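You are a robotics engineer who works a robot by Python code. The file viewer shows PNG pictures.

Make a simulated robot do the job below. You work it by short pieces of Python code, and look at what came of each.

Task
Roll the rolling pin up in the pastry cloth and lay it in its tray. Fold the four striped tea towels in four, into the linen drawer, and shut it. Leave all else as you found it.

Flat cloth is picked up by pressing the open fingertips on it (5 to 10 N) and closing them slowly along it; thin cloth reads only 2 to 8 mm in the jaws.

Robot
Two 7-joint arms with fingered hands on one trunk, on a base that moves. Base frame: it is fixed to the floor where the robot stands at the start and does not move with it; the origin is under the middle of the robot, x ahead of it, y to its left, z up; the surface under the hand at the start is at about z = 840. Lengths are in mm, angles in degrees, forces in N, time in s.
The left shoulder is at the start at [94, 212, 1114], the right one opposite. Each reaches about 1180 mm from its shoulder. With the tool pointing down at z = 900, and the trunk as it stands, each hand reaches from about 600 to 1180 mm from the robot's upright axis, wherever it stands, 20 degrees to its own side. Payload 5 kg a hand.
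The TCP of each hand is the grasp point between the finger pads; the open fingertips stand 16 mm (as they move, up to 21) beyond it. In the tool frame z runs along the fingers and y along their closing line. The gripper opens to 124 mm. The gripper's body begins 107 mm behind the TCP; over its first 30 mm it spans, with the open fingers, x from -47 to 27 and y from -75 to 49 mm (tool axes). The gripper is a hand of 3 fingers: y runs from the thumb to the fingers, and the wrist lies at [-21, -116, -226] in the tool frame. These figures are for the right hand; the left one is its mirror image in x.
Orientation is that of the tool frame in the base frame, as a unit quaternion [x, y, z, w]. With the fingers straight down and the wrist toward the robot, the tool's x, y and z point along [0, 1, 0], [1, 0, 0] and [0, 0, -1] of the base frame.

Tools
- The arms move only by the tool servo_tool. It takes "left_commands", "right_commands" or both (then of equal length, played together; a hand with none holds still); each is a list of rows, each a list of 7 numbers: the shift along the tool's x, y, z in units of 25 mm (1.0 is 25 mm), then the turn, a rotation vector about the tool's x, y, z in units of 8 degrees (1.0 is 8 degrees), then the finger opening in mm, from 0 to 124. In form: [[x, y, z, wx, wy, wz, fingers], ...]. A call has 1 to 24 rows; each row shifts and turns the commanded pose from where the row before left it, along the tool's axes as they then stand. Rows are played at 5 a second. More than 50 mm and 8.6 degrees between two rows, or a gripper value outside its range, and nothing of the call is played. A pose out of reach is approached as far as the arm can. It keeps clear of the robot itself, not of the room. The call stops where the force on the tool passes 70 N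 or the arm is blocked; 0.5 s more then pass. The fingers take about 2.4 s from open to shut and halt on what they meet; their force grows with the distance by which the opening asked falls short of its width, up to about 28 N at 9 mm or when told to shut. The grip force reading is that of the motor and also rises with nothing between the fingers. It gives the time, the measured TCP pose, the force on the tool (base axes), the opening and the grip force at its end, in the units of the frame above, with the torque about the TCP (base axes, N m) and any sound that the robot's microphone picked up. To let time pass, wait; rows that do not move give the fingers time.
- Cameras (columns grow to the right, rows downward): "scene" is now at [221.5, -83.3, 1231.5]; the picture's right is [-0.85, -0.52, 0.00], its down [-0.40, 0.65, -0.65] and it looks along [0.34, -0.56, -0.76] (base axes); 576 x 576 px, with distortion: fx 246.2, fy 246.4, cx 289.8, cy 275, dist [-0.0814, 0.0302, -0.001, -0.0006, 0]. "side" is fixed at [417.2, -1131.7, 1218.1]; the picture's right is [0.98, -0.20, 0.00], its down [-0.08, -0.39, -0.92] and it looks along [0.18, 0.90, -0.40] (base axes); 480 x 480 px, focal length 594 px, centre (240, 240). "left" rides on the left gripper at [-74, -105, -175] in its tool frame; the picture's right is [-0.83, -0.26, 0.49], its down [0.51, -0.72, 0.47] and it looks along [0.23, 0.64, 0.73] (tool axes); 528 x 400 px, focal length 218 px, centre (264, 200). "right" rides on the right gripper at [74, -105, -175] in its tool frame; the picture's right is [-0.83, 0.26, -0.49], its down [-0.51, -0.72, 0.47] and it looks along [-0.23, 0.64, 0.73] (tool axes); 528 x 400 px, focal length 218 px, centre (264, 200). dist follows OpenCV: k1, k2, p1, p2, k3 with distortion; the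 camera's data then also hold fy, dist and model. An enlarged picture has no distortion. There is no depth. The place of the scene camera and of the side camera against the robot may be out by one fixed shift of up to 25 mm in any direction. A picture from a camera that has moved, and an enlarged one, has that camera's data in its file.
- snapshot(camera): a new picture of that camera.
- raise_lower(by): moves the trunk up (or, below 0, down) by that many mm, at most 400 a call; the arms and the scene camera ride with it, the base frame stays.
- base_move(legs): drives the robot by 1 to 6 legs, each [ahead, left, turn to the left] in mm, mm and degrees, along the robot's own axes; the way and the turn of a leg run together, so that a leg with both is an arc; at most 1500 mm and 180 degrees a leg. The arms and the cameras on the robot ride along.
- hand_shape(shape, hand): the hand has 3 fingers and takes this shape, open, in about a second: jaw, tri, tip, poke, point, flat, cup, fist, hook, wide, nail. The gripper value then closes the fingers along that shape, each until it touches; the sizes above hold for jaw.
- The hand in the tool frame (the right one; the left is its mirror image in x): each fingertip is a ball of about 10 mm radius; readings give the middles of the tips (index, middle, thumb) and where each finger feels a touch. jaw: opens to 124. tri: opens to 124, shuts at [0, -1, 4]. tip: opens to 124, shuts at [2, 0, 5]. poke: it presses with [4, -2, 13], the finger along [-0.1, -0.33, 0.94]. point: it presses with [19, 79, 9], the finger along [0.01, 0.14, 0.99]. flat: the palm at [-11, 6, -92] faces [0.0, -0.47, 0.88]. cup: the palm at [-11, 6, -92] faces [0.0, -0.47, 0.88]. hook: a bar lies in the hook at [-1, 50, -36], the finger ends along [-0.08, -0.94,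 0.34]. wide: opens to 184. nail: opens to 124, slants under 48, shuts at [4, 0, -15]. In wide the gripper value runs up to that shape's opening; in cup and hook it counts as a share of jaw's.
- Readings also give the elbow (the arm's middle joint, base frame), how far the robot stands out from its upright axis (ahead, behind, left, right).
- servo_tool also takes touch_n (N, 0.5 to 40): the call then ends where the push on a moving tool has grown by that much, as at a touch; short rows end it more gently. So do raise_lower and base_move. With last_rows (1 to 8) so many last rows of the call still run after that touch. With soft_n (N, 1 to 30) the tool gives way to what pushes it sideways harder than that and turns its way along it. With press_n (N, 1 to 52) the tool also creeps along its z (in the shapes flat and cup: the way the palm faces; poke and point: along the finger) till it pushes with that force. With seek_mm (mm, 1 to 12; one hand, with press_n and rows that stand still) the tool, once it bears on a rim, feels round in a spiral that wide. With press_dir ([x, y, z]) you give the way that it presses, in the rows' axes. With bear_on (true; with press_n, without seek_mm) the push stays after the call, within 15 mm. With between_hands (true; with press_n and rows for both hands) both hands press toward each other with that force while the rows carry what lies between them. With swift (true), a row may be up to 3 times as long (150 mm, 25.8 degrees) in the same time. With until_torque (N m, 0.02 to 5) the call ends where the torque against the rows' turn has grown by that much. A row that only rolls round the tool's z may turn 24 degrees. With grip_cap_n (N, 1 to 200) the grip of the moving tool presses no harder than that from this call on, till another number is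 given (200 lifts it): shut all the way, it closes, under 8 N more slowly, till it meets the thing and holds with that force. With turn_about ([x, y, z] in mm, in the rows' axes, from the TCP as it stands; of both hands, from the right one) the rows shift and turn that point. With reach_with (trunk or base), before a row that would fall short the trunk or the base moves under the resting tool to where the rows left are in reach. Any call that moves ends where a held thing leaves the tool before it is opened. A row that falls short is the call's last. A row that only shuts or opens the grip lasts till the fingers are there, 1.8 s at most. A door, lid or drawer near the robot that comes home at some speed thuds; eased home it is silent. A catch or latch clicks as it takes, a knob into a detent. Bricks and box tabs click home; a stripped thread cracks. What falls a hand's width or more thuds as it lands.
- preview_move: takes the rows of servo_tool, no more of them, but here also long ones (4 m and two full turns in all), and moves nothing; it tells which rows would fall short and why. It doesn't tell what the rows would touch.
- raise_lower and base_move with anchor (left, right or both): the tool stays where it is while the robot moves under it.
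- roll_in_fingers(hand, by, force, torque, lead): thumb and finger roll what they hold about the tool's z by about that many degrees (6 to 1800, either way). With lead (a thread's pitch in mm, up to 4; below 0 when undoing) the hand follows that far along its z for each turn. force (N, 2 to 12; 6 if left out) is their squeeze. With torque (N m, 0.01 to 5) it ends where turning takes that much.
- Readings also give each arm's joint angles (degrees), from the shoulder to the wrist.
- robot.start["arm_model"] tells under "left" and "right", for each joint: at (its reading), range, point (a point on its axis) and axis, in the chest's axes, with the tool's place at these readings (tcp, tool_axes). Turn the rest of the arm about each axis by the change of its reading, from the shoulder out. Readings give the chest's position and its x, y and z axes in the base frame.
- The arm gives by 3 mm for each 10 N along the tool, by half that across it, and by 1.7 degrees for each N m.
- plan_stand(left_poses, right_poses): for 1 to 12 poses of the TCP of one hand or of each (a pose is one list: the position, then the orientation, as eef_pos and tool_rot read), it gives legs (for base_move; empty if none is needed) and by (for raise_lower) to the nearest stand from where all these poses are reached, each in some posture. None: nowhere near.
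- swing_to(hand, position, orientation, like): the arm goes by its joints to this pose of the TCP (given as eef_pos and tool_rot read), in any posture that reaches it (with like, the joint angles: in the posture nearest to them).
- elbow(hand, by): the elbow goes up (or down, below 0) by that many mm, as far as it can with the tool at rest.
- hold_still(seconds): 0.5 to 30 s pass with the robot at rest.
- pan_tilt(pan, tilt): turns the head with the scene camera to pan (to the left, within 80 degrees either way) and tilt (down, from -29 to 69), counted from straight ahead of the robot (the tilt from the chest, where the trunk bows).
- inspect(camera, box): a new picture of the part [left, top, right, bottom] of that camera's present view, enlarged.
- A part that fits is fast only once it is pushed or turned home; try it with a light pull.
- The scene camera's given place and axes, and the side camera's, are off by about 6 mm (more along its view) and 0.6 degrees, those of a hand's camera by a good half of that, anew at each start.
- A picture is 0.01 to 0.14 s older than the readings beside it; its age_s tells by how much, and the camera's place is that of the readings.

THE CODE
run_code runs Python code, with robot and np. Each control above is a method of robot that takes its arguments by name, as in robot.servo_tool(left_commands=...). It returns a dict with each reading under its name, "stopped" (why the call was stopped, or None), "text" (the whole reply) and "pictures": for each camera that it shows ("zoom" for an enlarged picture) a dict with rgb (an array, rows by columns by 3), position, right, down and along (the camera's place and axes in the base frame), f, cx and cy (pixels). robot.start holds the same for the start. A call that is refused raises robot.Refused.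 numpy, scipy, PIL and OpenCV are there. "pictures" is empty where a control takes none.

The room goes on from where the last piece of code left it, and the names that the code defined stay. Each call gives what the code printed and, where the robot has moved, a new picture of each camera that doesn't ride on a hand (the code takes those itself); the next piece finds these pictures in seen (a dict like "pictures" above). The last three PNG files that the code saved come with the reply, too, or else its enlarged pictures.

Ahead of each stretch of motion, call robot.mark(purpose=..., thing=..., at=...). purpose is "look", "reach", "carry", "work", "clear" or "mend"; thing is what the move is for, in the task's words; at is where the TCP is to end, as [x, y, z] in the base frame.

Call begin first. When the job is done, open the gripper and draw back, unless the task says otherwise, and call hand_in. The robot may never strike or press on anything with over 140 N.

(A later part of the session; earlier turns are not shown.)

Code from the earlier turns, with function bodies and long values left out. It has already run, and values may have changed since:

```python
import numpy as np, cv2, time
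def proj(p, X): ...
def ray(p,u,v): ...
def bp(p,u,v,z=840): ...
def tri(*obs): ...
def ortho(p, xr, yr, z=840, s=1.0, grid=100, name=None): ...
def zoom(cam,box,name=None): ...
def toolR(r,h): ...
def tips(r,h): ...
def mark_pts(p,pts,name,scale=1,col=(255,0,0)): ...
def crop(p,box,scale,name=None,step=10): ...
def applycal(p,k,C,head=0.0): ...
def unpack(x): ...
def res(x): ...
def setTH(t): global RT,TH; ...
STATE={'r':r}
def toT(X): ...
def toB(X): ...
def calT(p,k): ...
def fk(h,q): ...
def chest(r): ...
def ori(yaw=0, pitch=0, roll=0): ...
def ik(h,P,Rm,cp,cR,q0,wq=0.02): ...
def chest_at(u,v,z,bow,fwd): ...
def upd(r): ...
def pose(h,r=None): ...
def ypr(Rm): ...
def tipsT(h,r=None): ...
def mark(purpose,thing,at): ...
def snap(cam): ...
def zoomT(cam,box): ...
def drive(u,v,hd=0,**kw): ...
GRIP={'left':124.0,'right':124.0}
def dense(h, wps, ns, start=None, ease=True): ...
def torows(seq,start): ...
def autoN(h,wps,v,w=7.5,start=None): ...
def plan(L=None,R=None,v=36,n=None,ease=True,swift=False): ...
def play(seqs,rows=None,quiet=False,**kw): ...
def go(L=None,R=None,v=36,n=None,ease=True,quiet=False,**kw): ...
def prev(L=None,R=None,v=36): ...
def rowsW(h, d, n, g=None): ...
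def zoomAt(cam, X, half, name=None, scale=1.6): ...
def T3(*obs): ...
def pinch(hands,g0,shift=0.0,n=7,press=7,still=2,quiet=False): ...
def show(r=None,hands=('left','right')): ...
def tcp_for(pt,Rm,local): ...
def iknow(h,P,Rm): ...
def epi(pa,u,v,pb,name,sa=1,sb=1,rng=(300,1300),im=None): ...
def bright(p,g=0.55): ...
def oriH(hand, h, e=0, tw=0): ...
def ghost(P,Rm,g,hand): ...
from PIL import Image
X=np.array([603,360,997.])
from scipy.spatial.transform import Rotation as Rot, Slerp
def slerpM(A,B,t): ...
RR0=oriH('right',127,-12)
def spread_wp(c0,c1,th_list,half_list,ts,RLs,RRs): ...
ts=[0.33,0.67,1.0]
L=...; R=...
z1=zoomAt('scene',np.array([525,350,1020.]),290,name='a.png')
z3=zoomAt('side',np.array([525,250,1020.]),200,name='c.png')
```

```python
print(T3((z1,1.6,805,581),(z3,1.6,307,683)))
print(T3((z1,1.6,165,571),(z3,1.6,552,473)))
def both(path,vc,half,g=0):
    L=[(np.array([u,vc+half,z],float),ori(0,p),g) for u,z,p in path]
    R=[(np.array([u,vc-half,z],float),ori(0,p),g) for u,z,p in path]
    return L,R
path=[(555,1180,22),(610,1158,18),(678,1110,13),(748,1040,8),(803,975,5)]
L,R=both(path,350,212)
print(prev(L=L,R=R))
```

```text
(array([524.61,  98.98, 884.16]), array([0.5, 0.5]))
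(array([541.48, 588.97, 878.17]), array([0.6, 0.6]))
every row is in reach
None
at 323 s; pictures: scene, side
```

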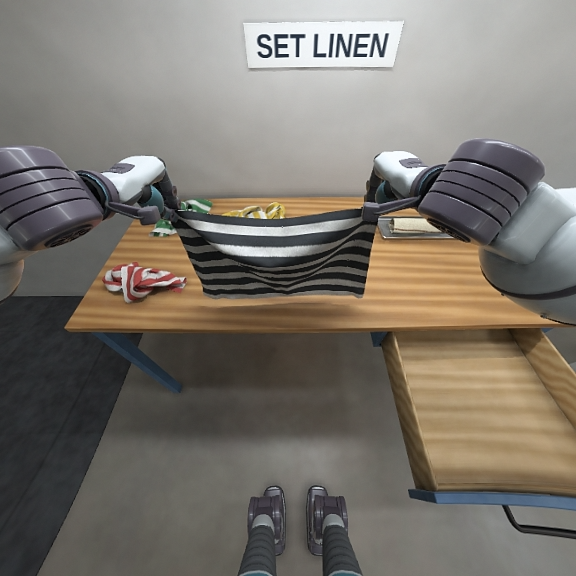

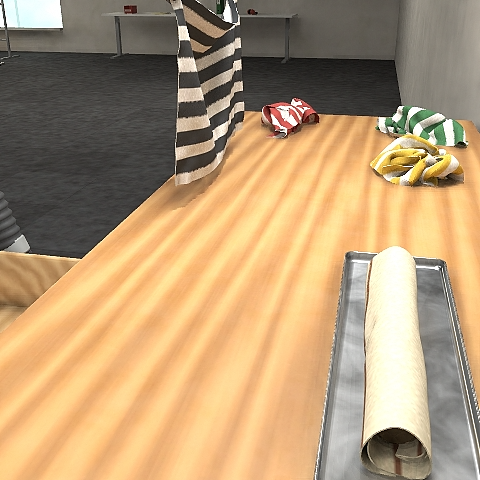

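```python
PL=pose('left')[0]; PR=pose('right')[0]
za=zoomAt('left',PL+np.array([0,-20,-20.]),70,name='a.png')
zb=zoomAt('right',PR+np.array([0,20,-20.]),70,name='b.png')
z1=zoomAt('scene',np.array([525,350,1020.]),290,name='c.png')
```

```text
at 324 s; pictures: a.png, b.png, c.png
```

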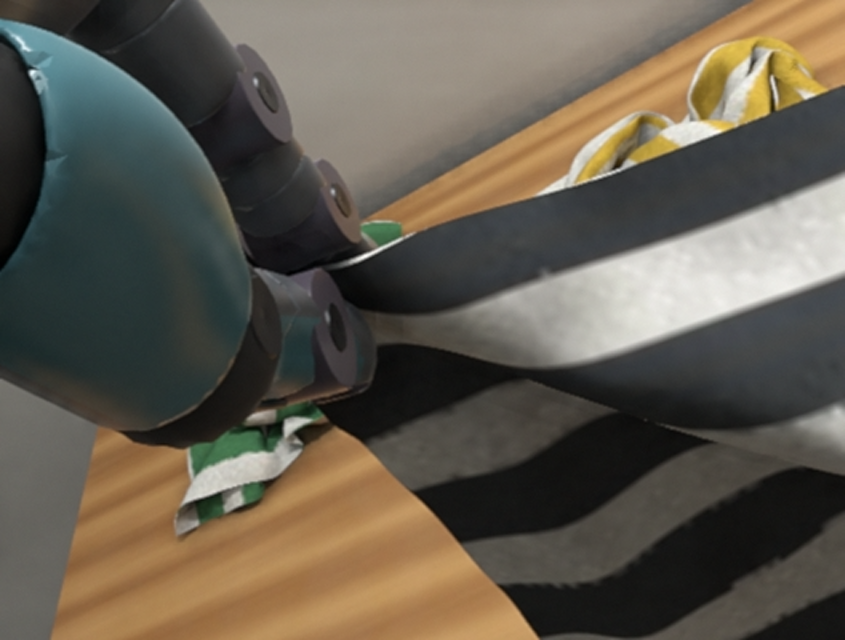

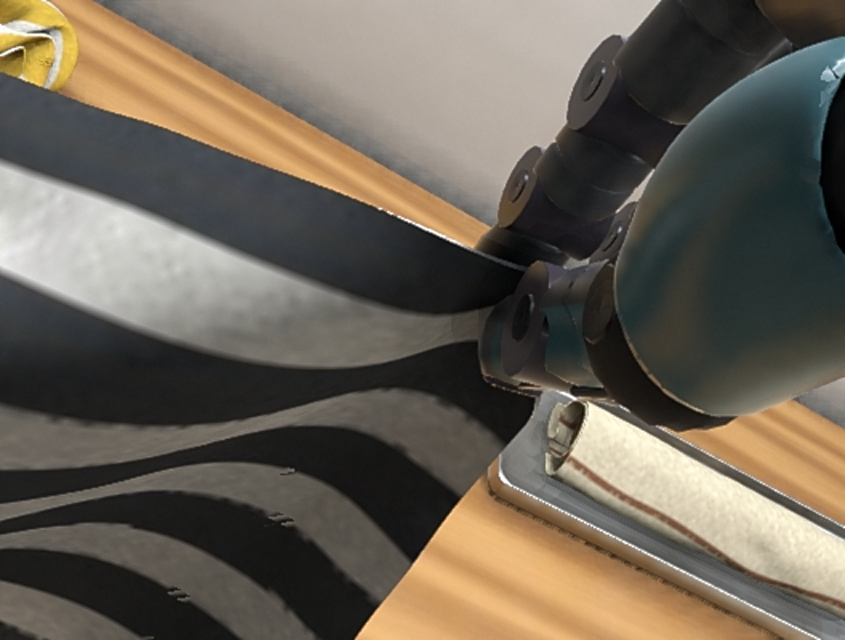

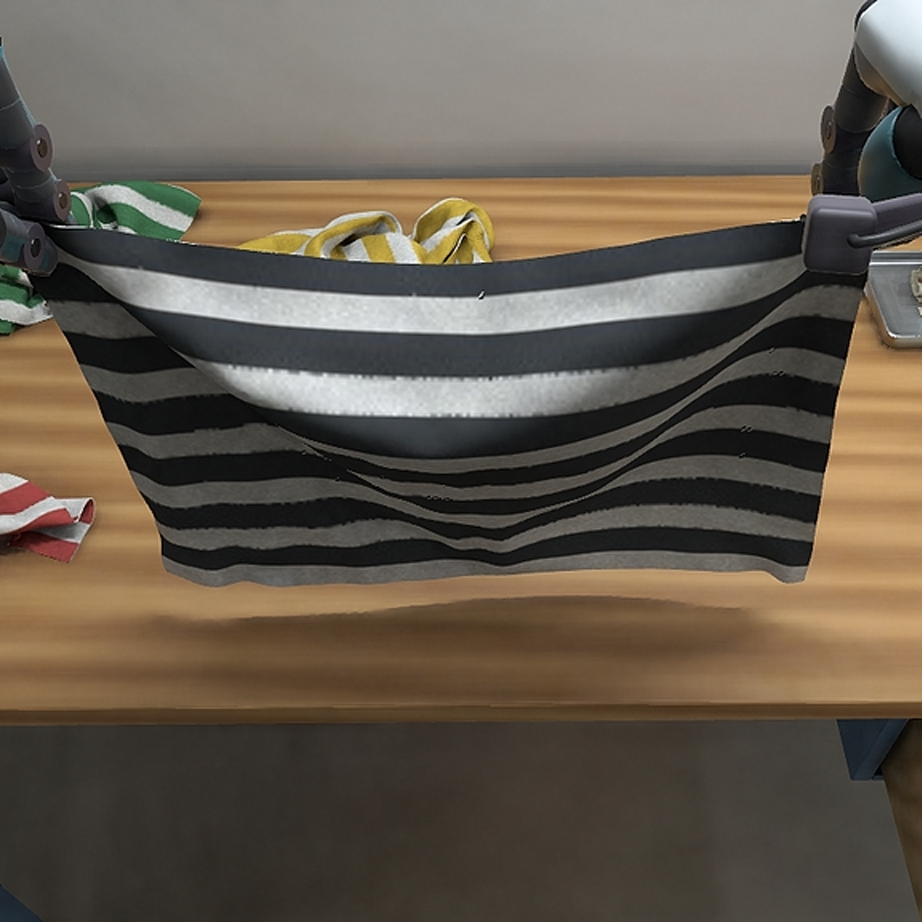

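```python
path=[(555,1180,22),(610,1158,18),(678,1110,13),(748,1040,8),(803,975,5)]
L,R=both(path,350,213)
mark('work','black tea towel',[803,350,975])
r=go(L=L,R=R,n=[2,2,3,3,4])
ps=snap('scene')
o=ortho(ps,(430,950),(20,700),z=842,s=1.5,grid=50,name='a.png')
z3=zoomAt('side',np.array([680,250,900.]),200,name='c.png')
```

```text
t 327.0 stopped None base [-63.68 300.37] -0.2 chest [ -63.5   300.23 1367.  ]
  left [800.5  564.27 973.  ] ypr [0.07 4.96 0.06] gap 0.1 gf 14.6 F [ 0.46 -0.78 -0.6 ] Mtool [-4. -0.  1.] elb [ 277.24  794.45 1142.9 ] q [ 64  40 -52  84  37 -63  37]
  right [801.73 135.18 973.1 ] ypr [-0.18  4.96  0.07] gap 0.0 gf 14.9 F [-0.84  0.17  0.4 ] Mtool [0. 1. 2.] elb [ 306.98 -136.55 1124.6 ] q [ 64  31 -52  84  30 -68  42]
at 328 s; pictures: scene, side, a.png, c.png
```

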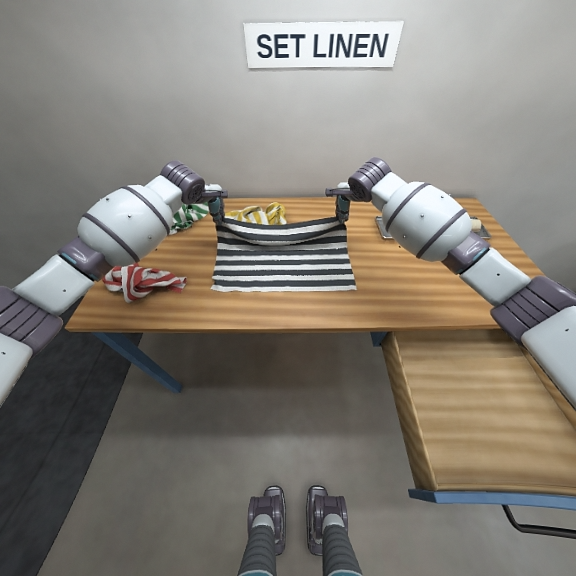

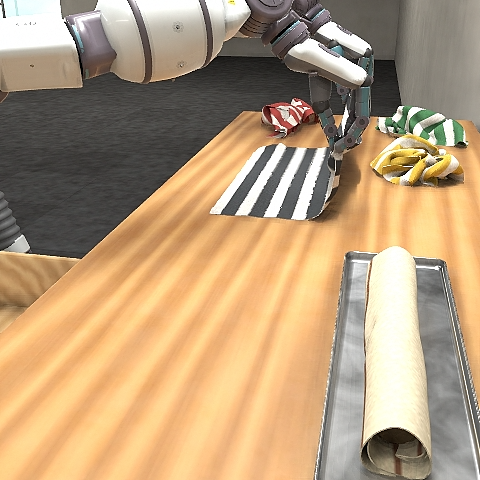

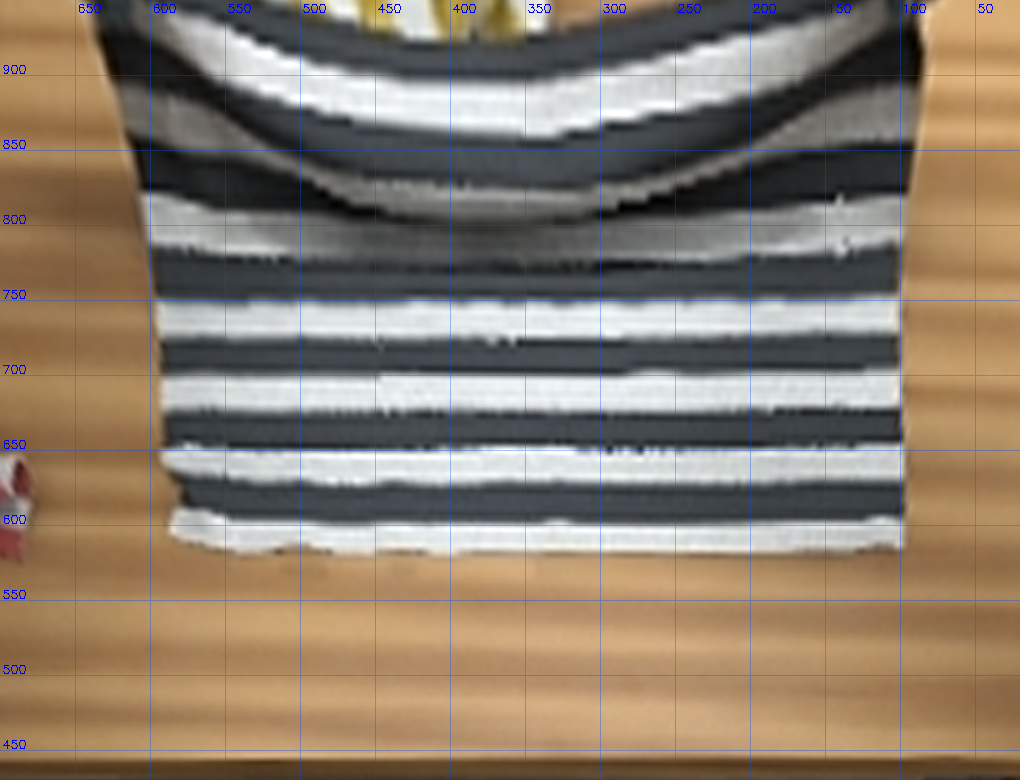

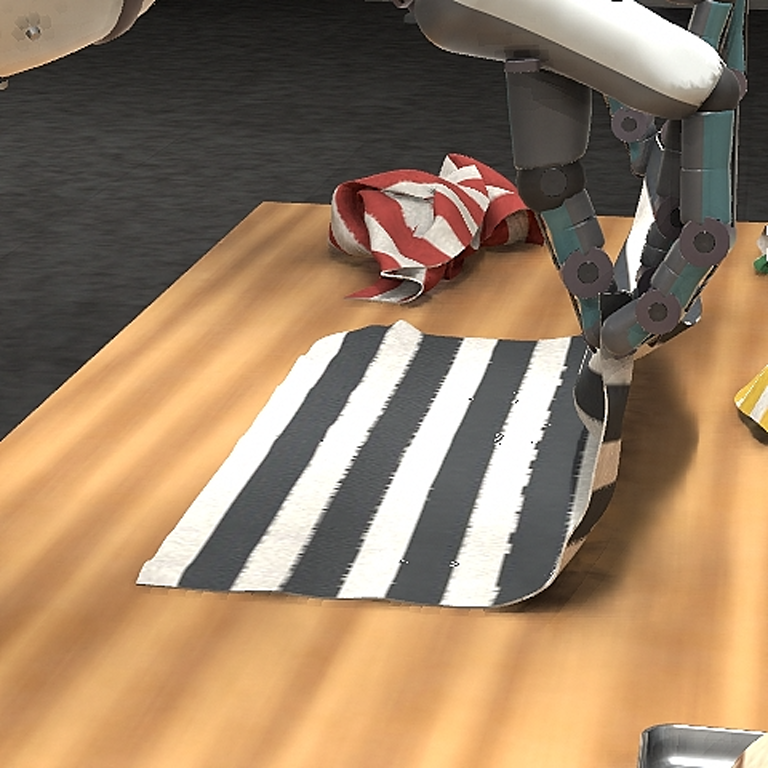

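```python
path=[(768,982,8),(708,965,13),(653,922,18),(612,880,21),(604,869,22)]
L,R=both(path,347,216)
mark('work','black tea towel',[604,347,869])
r=go(L=L,R=R,n=[2,3,3,3,2])
ps=snap('scene')
o=ortho(ps,(430,950),(20,700),z=845,s=1.5,grid=50,name='a.png')
z3=zoomAt('side',np.array([660,200,870.]),150,name='c.png')
za=zoomAt('left',pose('left')[0]+np.array([20,-20,-15.]),70,name='b.png')
```

```text
t 330.9 stopped None base [-63.54 300.32] -0.2 chest [ -61.02  300.79 1366.3 ]
  left [605.24 563.71 871.4 ] ypr [-0.15 21.71  0.23] gap 0.1 gf 14.4 F [0.47 0.43 0.1 ] Mtool [-1.  5.  1.] elb [  89.9   882.57 1092.9 ] q [ 33  54 -48 114  -2 -52  68]
  right [604.11 131.59 870.9 ] ypr [-0.32 21.71  0.26] gap 0.0 gf 15.0 F [-0.3   0.19 -0.1 ] Mtool [0. 0. 1.] elb [ 129.26 -234.28 1051.9 ] q [ 37  46 -53 114  -6 -61  68]
at 332 s; pictures: scene, side, a.png, c.png, b.png
```

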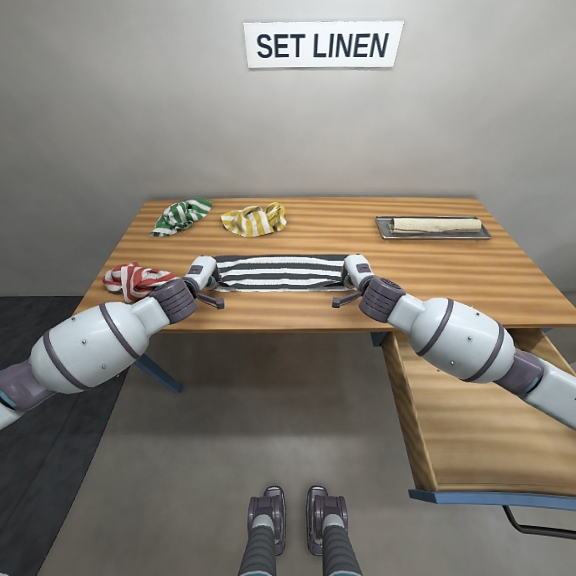

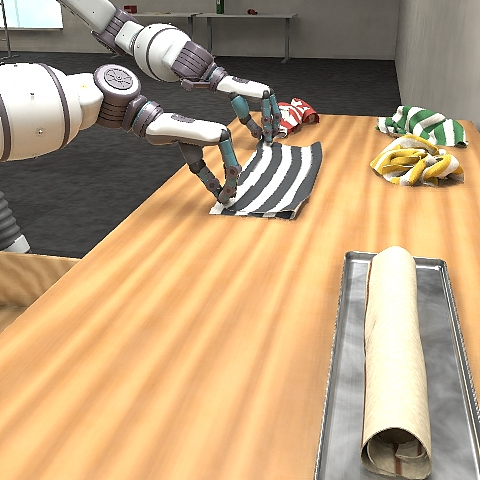

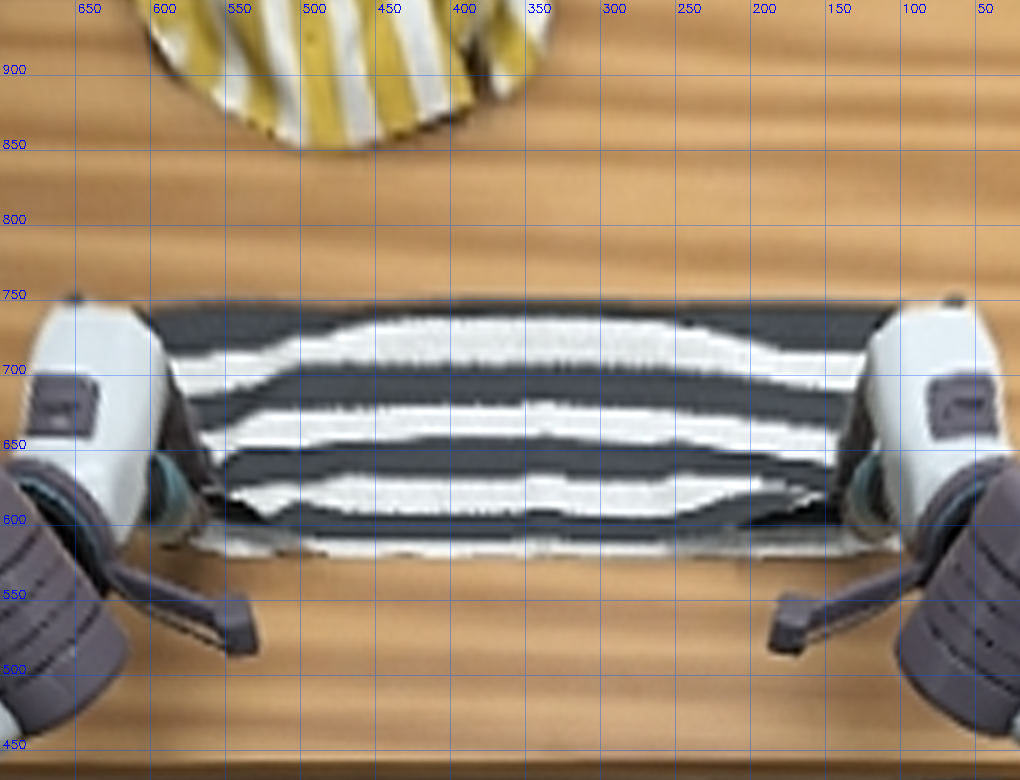

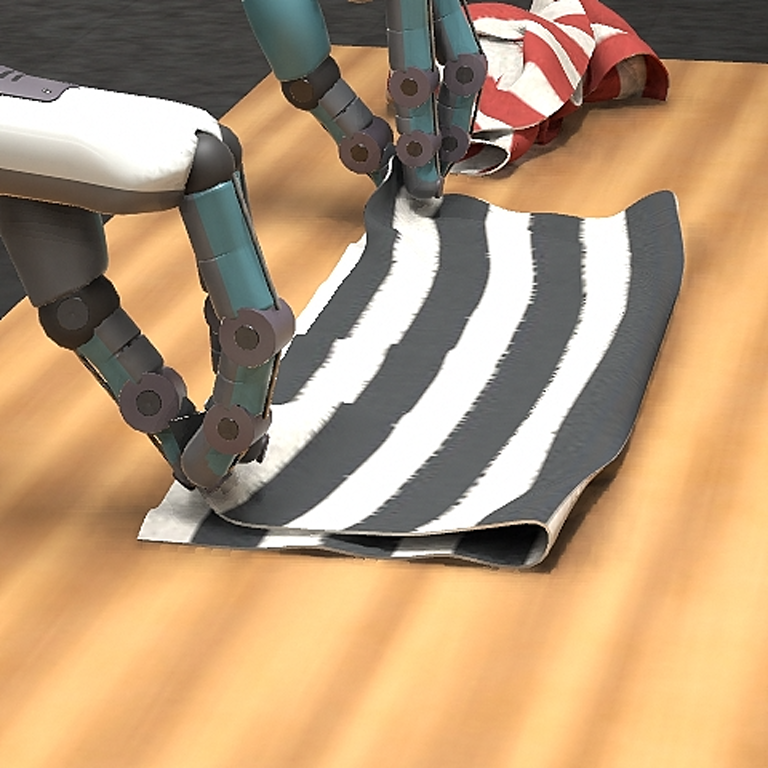

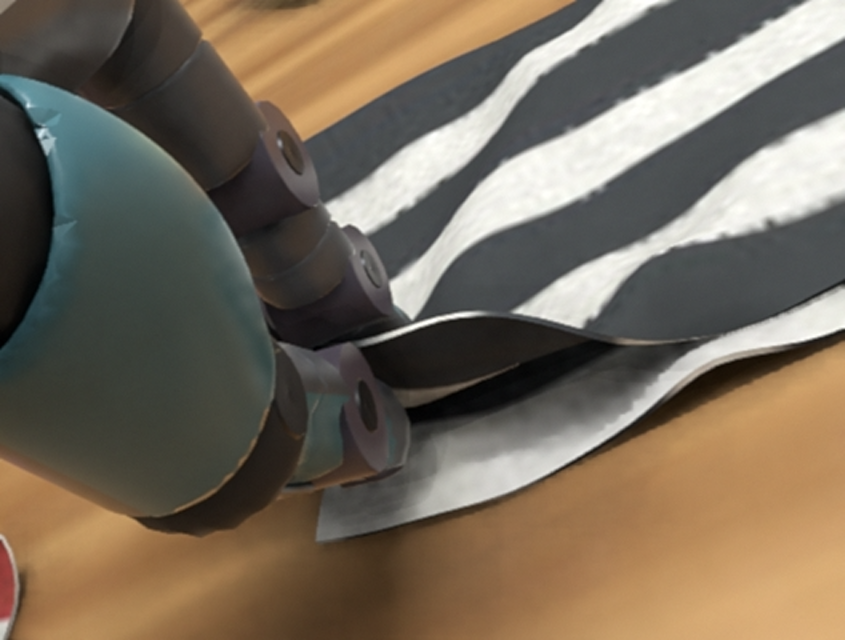

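```python
for P in [(669,345,857),(669,345,1130),(560,50,1130),(350,-200,1100),(350,-100,930),(350,-300,700),(350,-400,930),(350,-170,700),(170,-100,930),(170,-300,700),(170,-400,930),(170,-170,700)]:
    for y,p in [(90,0),(90,-15)]:
        print(y,p,end=' '); iknow('right',np.array(P,float),ori(y,p))
```

```text
90 0 right [669. 345. 857.] q [ 56.  13. -42.  70.  67. -78. -58.] err 0.0 elbow [ 309.    7. 1045.] wrist [ 690.  229. 1083.]
90 -15 right [669. 345. 857.] q [ 61.  11. -51.  68.  59. -83. -50.] err 0.0 elbow [ 337.   26. 1074.] wrist [ 690.  292. 1105.]
90 0 right [ 669.  345. 1130.] q [ 70.  13. -37.  81.  74. -95. -41.] err 0.0 elbow [ 376.   -1. 1144.] wrist [ 690.  229. 1355.]
90 -15 right [ 669.  345. 1130.] q [  76.   11.  -44.   78.   67. -103.  -38.] err 0.0 elbow [ 397.   24. 1180.] wrist [ 690.  292. 1378.]
90 0 right [ 560.   50. 1130.] q [  55.   41.  -21.  101.   90. -102.  -48.] err 0.0 elbow [ 237. -218. 1121.] wrist [ 581.  -66. 1356.]
90 -15 right [ 560.   50. 1130.] q [  63.   43.  -33.  103.   84. -106.  -43.] err 0.0 elbow [ 263. -222. 1161.] wrist [ 581.   -3. 1378.]
90 0 right [ 350. -200. 1100.] q [ 65.  98. -62. 111. 129. -74. -84.] err 0.0 elbow [ -60. -389. 1396.] wrist [ 371. -316. 1326.]
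90 -15 right [ 350. -200. 1100.] q [ 59.  97. -53. 118. 113. -76. -71.] err 0.0 elbow [ -47. -390. 1396.] wrist [ 371. -253. 1348.]
90 0 right [ 350. -100.  930.] q [-35.  97.  15. 115. 124. -47. -86.] err 0.1 elbow [  32. -385. 1385.] wrist [ 371. -216. 1156.]
90 -15 right [ 350. -100.  930.] q [ 33.  83. -43. 122.  93. -63. -60.] err 0.0 elbow [  12. -383. 1298.] wrist [ 371. -153. 1178.]
90 0 right [ 350. -300.  700.] q [ 46.  74. -78.  72. -46.  58.  58.] err 0.0 elbow [  56. -362. 1232.] wrist [ 371. -416.  926.]
90 -15 right [ 350. -300.  700.] q [  4.  60. -10.  84.  83. -72. -98.] err 0.0 elbow [ -39. -320. 1112.] wrist [ 371. -353.  948.]
90 0 right [ 350. -400.  930.] q [  36.   90.  -52.   78.  133.  -77. -116.] err 0.0 elbow [  -9. -389. 1344.] wrist [ 371. -516. 1156.]
90 -15 right [ 350. -400.  930.] q [  46.   93.  -60.   89.  117.  -68. -104.] err 0.0 elbow [ -24. -390. 1368.] wrist [ 371. -453. 1178.]
90 0 right [ 350. -170.  700.] q [ 48.  74. -82.  89. -54.  46.  73.] err 0.0 elbow [  62. -361. 1233.] wrist [ 371. -286.  926.]
90 -15 right [ 350. -170.  700.] q [ 15.  67. -36.  97.  84. -58. -80.] err 0.0 elbow [  -0. -343. 1157.] wrist [ 371. -223.  948.]
90 0 right [ 170. -100.  930.] q [  5. 114. -48. 133. -35.  26.  65.] err 0.0 elbow [   2. -359. 1530.] wrist [ 191. -216. 1156.]
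90 -15 right [ 170. -100.  930.] q [ 39. 105. -70. 140.  89. -40. -60.] err 0.0 elbow [ -74. -382. 1449.] wrist [ 191. -153. 1178.]
90 0 right [ 170. -300.  700.] q [ 21.  88. -71.  89. -34.  45.  43.] err 0.0 elbow [ -22. -388. 1313.] wrist [ 191. -416.  926.]
90 -15 right [ 170. -300.  700.] q [  21.   90.  -71.  100.  118.  -31. -110.] err 0.1 elbow [ -25. -390. 1333.] wrist [ 191. -353.  948.]
90 0 right [ 170. -400.  930.] q [  89.  109. -109.   94.  129.  -75. -121.] err 0.0 elbow [-165. -374. 1377.] wrist [ 191. -516. 1156.]
90 -15 right [ 170. -400.  930.] q [  79.  112. -100.  105.  115.  -64. -110.] err 0.0 elbow [-176. -369. 1410.] wrist [ 191. -453. 1178.]
90 0 right [ 170. -170.  700.] q [ 24.  87. -74. 104. -48.  32.  61.] err 0.0 elbow [ -18. -386. 1303.] wrist [ 191. -286.  926.]
90 -15 right [ 170. -170.  700.] q [ 18.  86. -66. 113.  86. -29. -75.] err 0.1 elbow [ -20. -386. 1301.] wrist [ 191. -223.  948.]
at 332 s; pictures: none, as the robot has not moved
```

```python
L=[(np.array([602,563,869.]),ori(0,22),26),(np.array([588,572,885.]),ori(0,22),36),(np.array([580,600,950.]),ori(-8,20),40),(np.array([585,640,1020.]),ori(-20,20),40)]
R=[(np.array([602,131,869.]),ori(0,22),26),(np.array([588,124,885.]),ori(0,22),36),(np.array([600,170,945.]),ori(25,15),60),(np.array([657,345,915.]),ori(90,0),90)]
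print(prev(L=L,R=R))
mark('clear','black tea towel',[585,640,1020])
r=go(L=L[:3],R=R[:3],n=[3,2,4],quiet=True)
mark('reach','black tea towel, middle',[657,345,915])
r=go(L=L[3:],R=R[3:],n=[9])
ps=snap('scene')
o=ortho(ps,(430,950),(20,700),z=846,s=1.5,grid=50,name='a.png')
z3=zoomAt('side',np.array([660,250,870.]),150,name='c.png')
pr=snap('right'); o=ortho(pr,(500,850),(50,650),z=846,s=1.5,grid=50,name='b.png')
```

```text
every row is in reach
None
t 341.3 stopped None base [-63.58 300.41] -0.2 chest [ -61.2   300.71 1366.  ]
  left [ 584.33  640.44 1021.8 ] ypr [-20.07  20.29   0.04] gap 39.0 gf 0.0 F [-0.38 -0.39 -0.4 ] Mtool [0. 0. 0.] elb [  53.92  971.74 1265.2 ] q [ 47  77 -51 119  40 -30  39]
  right [655.39 349.05 915.7 ] ypr [89.99  0.45  0.1 ] gap 90.0 gf 0.1 F [ 0.22 -0.01 -0.7 ] Mtool [-1.  1.  0.] elb [ 368.1  -82.3 1181.2] q [ 76  25 -78  77  95 -59 -49]
at 341 s; pictures: scene, side, a.png, c.png, b.png
```

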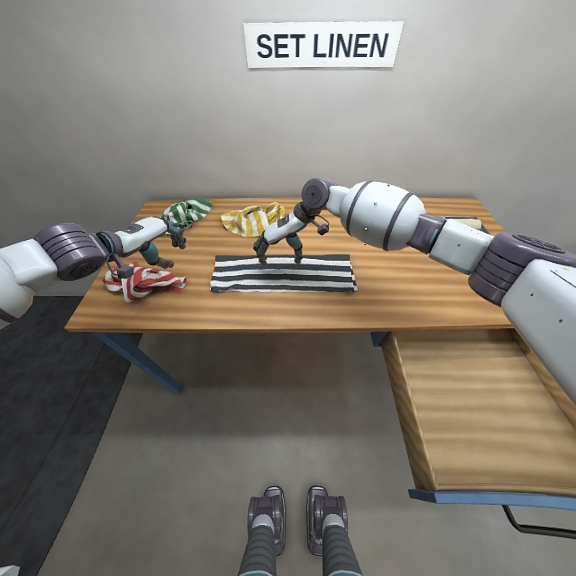

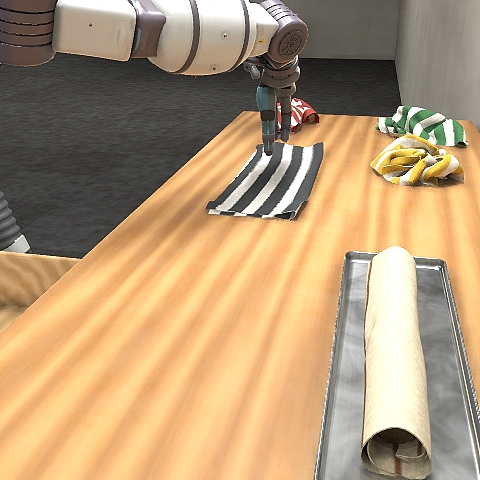

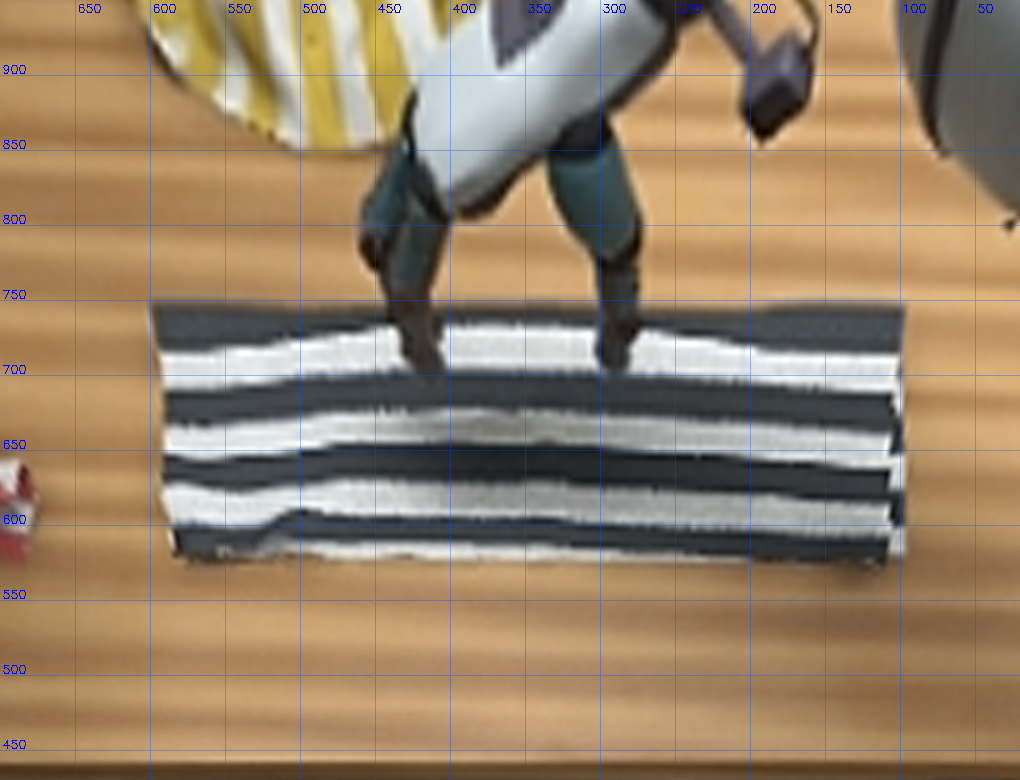

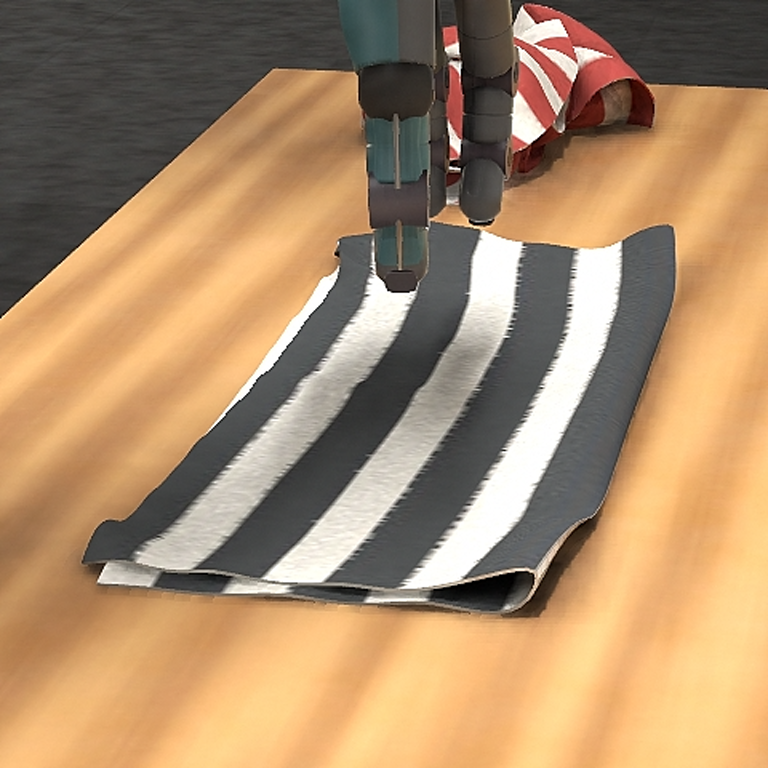

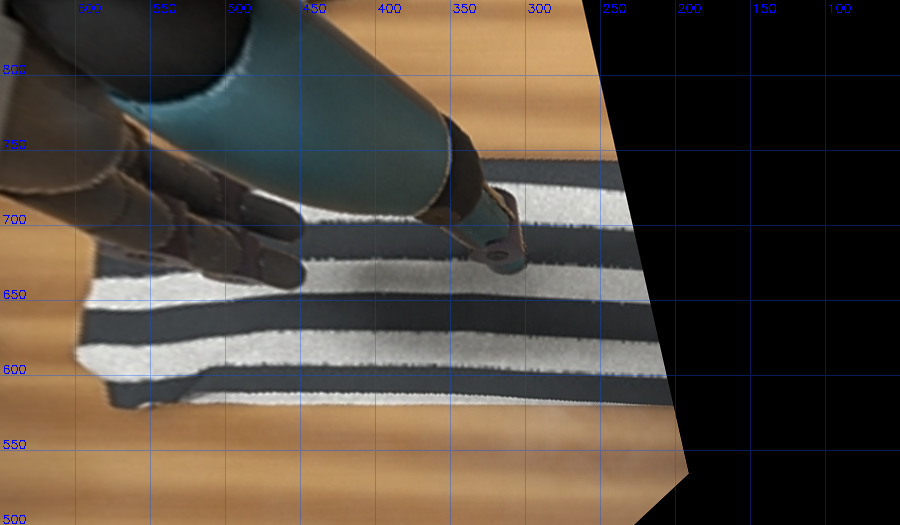

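```python
print(STATE['r']['right_fingertips'])
mark('reach','black tea towel, middle',[656,346,858])
r=go(R=[(np.array([657,346,863.]),ori(90,0),90)],n=[4],quiet=True)
mark('work','black tea towel, second fold',[656,346,858])
r=pinch(['right'],90,n=12,press=7,still=3)
print(STATE['r']['right_fingertips'])
z3=zoomAt('side',np.array([660,320,870.]),130,name='c.png')
z1=zoomAt('scene',np.array([660,346,860.]),260,name='a.png')
za=zoomAt('right',pose('right')[0],90,name='b.png')
```

```text
[[7.8, 54.5, 4.9], [-15.7, 54.2, 4.6], [-0.4, -55.9, 3.4]]
t 347.5 stopped None base [-63.68 300.37] -0.2 chest [ -62.75  301.98 1365.9 ]
  right [656.35 345.42 854.9 ] ypr [89.99 -0.02  0.11] gap 12.9 gf 14.4 F [0.67 0.95 7.9 ] Mtool [-7. -3.  2.] elb [ 356.75  -68.85 1151.5 ] q [ 72  23 -77  72  94 -57 -53]
    left_mean force [0.03, -0.15, -0.04]
    right_mean force [0.24, 0.49, 5.45]
[[7.8, 11.4, 4.6], [-14.9, 14.3, 3.5], [1.9, -9.8, 0.8]]
at 348 s; pictures: scene, side, c.png, a.png, b.png
```

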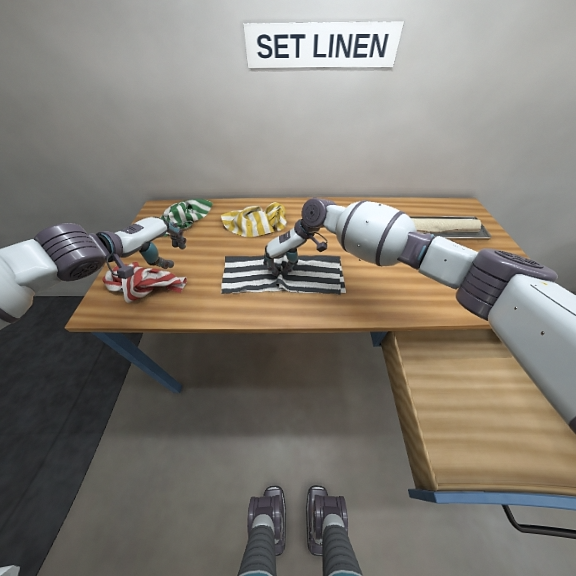

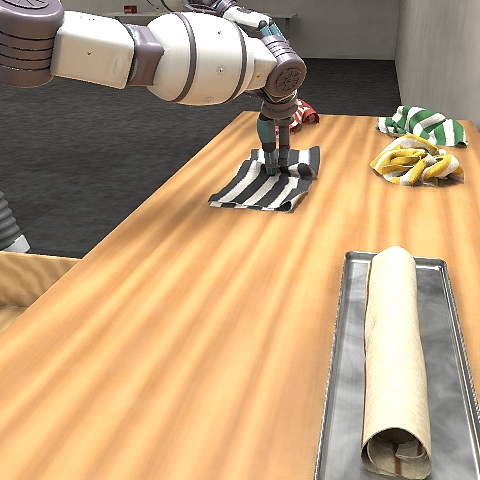

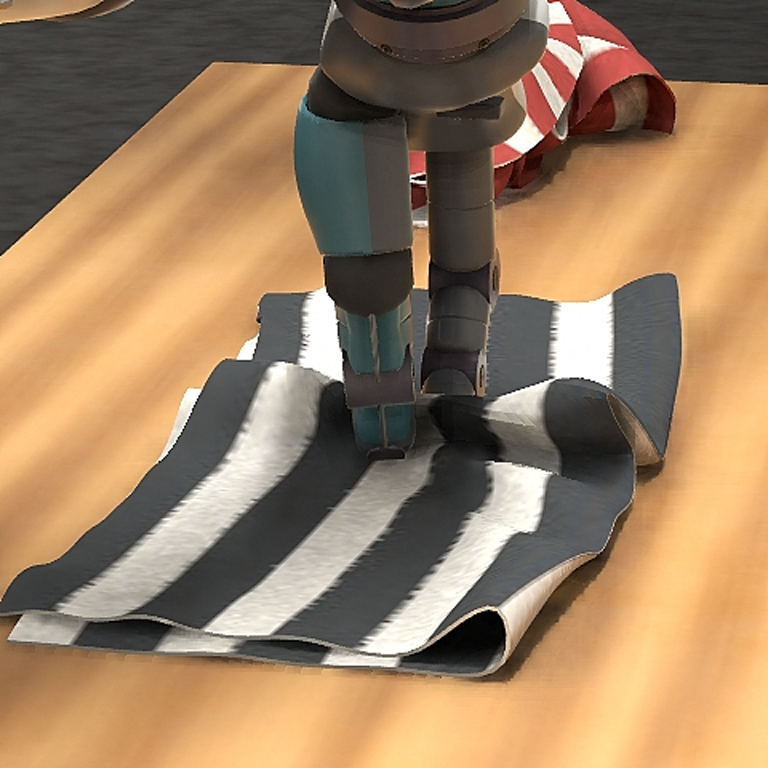

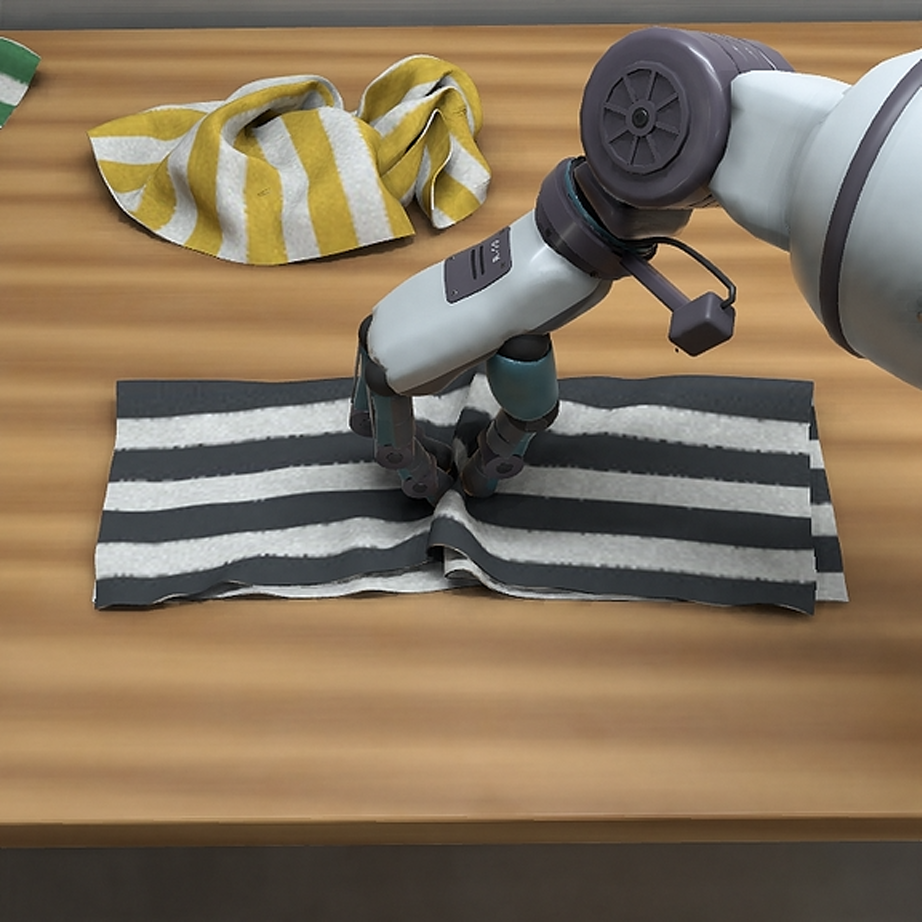

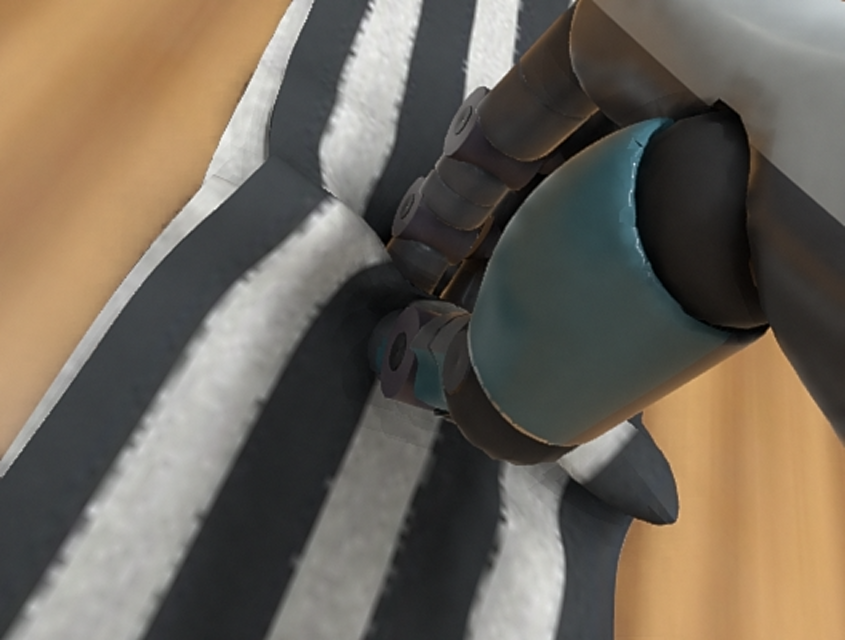

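```python
mark('work','black tea towel, second fold',[650,340,1120])
r=go(R=[(np.array([656,346,900.]),ori(90,0),0),(np.array([654,344,1060.]),ori(90,0),0),(np.array([650,340,1120.]),ori(90,0),0)],n=[3,6,3])
print(STATE['r']['right_fingertips'])
z3=zoomAt('side',np.array([650,340,1000.]),160,name='c.png')
z1=zoomAt('scene',np.array([650,340,1000.]),170,name='a.png')
za=zoomAt('left',np.array([650,340,1010.]),150,name='b.png')
```

```text
t 350.4 stopped None base [-63.68 300.37] -0.2 chest [ -62.22  302.   1366.2 ]
  right [ 650.16  339.17 1115.8 ] ypr [89.99 -0.16  0.2 ] gap 7.5 gf 14.9 F [ 0.04 -0.09 -0.8 ] Mtool [-1. -0.  4.] elb [ 387.46 -105.64 1271.9 ] q [ 88  28 -72  85  99 -70 -38]
[[8.9, 9.1, 3.7], [-16.5, 10.9, 4.0], [1.1, -10.2, 2.3]]
at 352 s; pictures: scene, side, c.png, a.png, b.png
```

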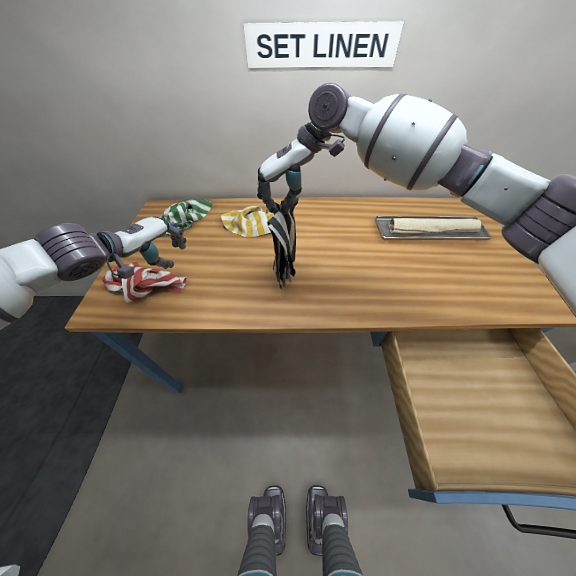

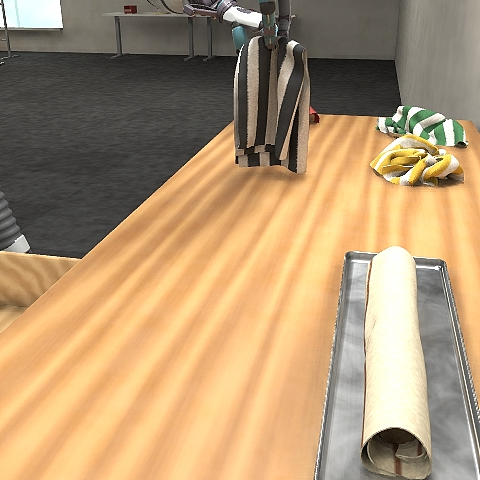

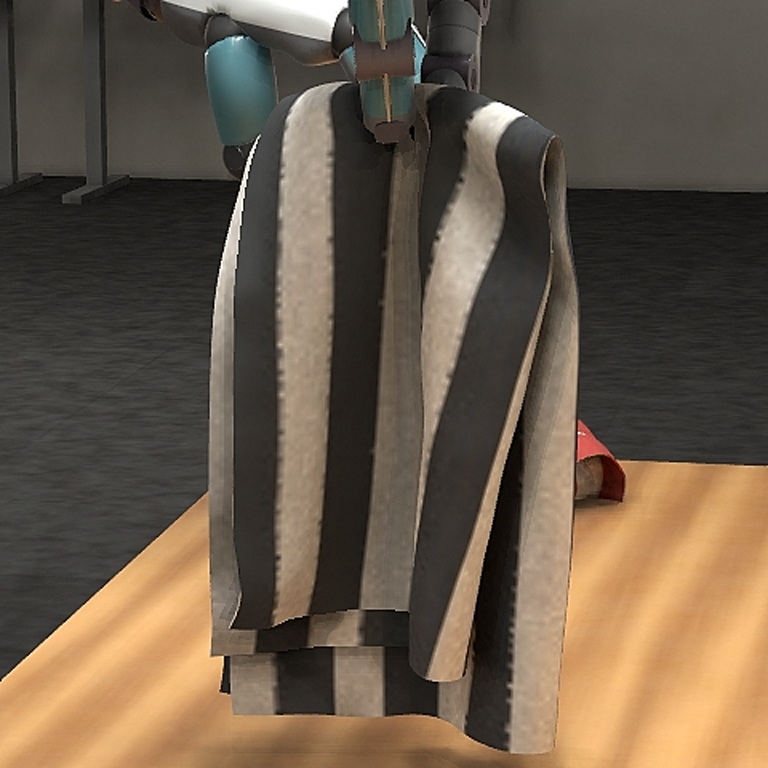

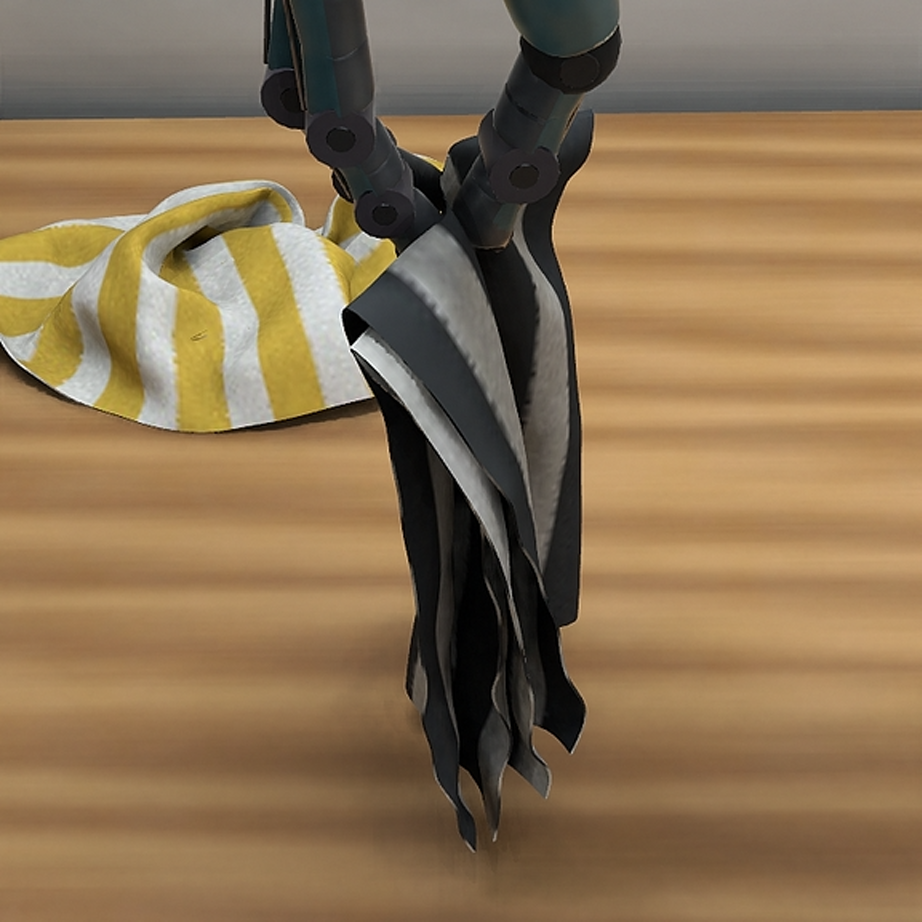

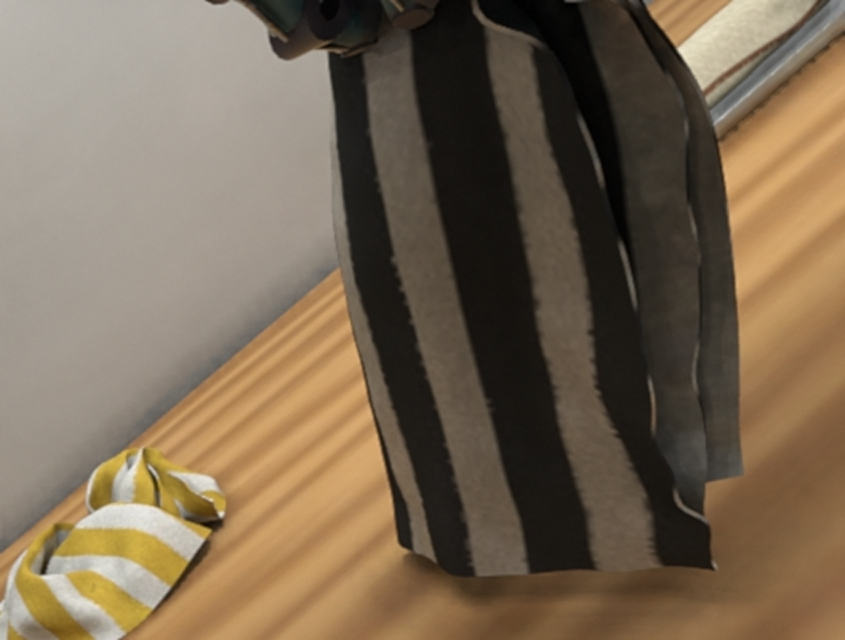

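```python
R=[(np.array([610,80,1130.]),ori(90,0),0),(np.array([490,-170,1130.]),ori(90,-3),0),(np.array([345,-350,1115.]),ori(90,-5),0),(np.array([335,-385,985.]),ori(90,-5),0)]
print(prev(R=R))
mark('carry','black tea towel into linen drawer',[335,-385,985])
r=go(R=R,n=[7,6,6,5])
r=upd(robot.pan_tilt(pan=-52,tilt=55)); show()
ps=snap('scene'); Image.fromarray(ps['rgb']).resize((1152,1152)).save('a.png')
pr=snap('right'); Image.fromarray(pr['rgb']).resize((1056,800)).save('b.png')
```

```text
every row is in reach
None
t 360.3 stopped None base [-63.68 300.37] -0.2 chest [ -63.68  300.37 1367.7 ]
  right [ 334.71 -383.96  983.7 ] ypr [89.86 -4.95  0.11] gap 7.5 gf 15.0 F [ 0.   0.  -0.2] Mtool [-3.  1. -1.] elb [ -46.66 -389.12 1374.6 ] q [  66   95  -77   88  127  -76 -108]
t 362.0 stopped None base [-63.54 300.32] -0.2 chest [ -63.2   300.03 1367.7 ]
  left [ 585.    642.38 1020.3 ] ypr [-19.97  20.07   0.11] gap 39.0 gf 0.1 F [0.24 0.44 0.4 ] Mtool [-0.  3.  1.] elb [  54.36  969.53 1265.6 ] q [ 46  77 -52 118  41 -30  39]
  right [ 334.84 -384.01  983.5 ] ypr [89.85 -4.92  0.  ] gap 7.5 gf 14.8 F [ 0.22 -0.01 -0.7 ] Mtool [-1.  2. -1.] elb [ -46.76 -389.16 1376.1 ] q [  66   96  -77   88  127  -76 -108]
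at 363 s; pictures: scene, side, a.png, b.png
```

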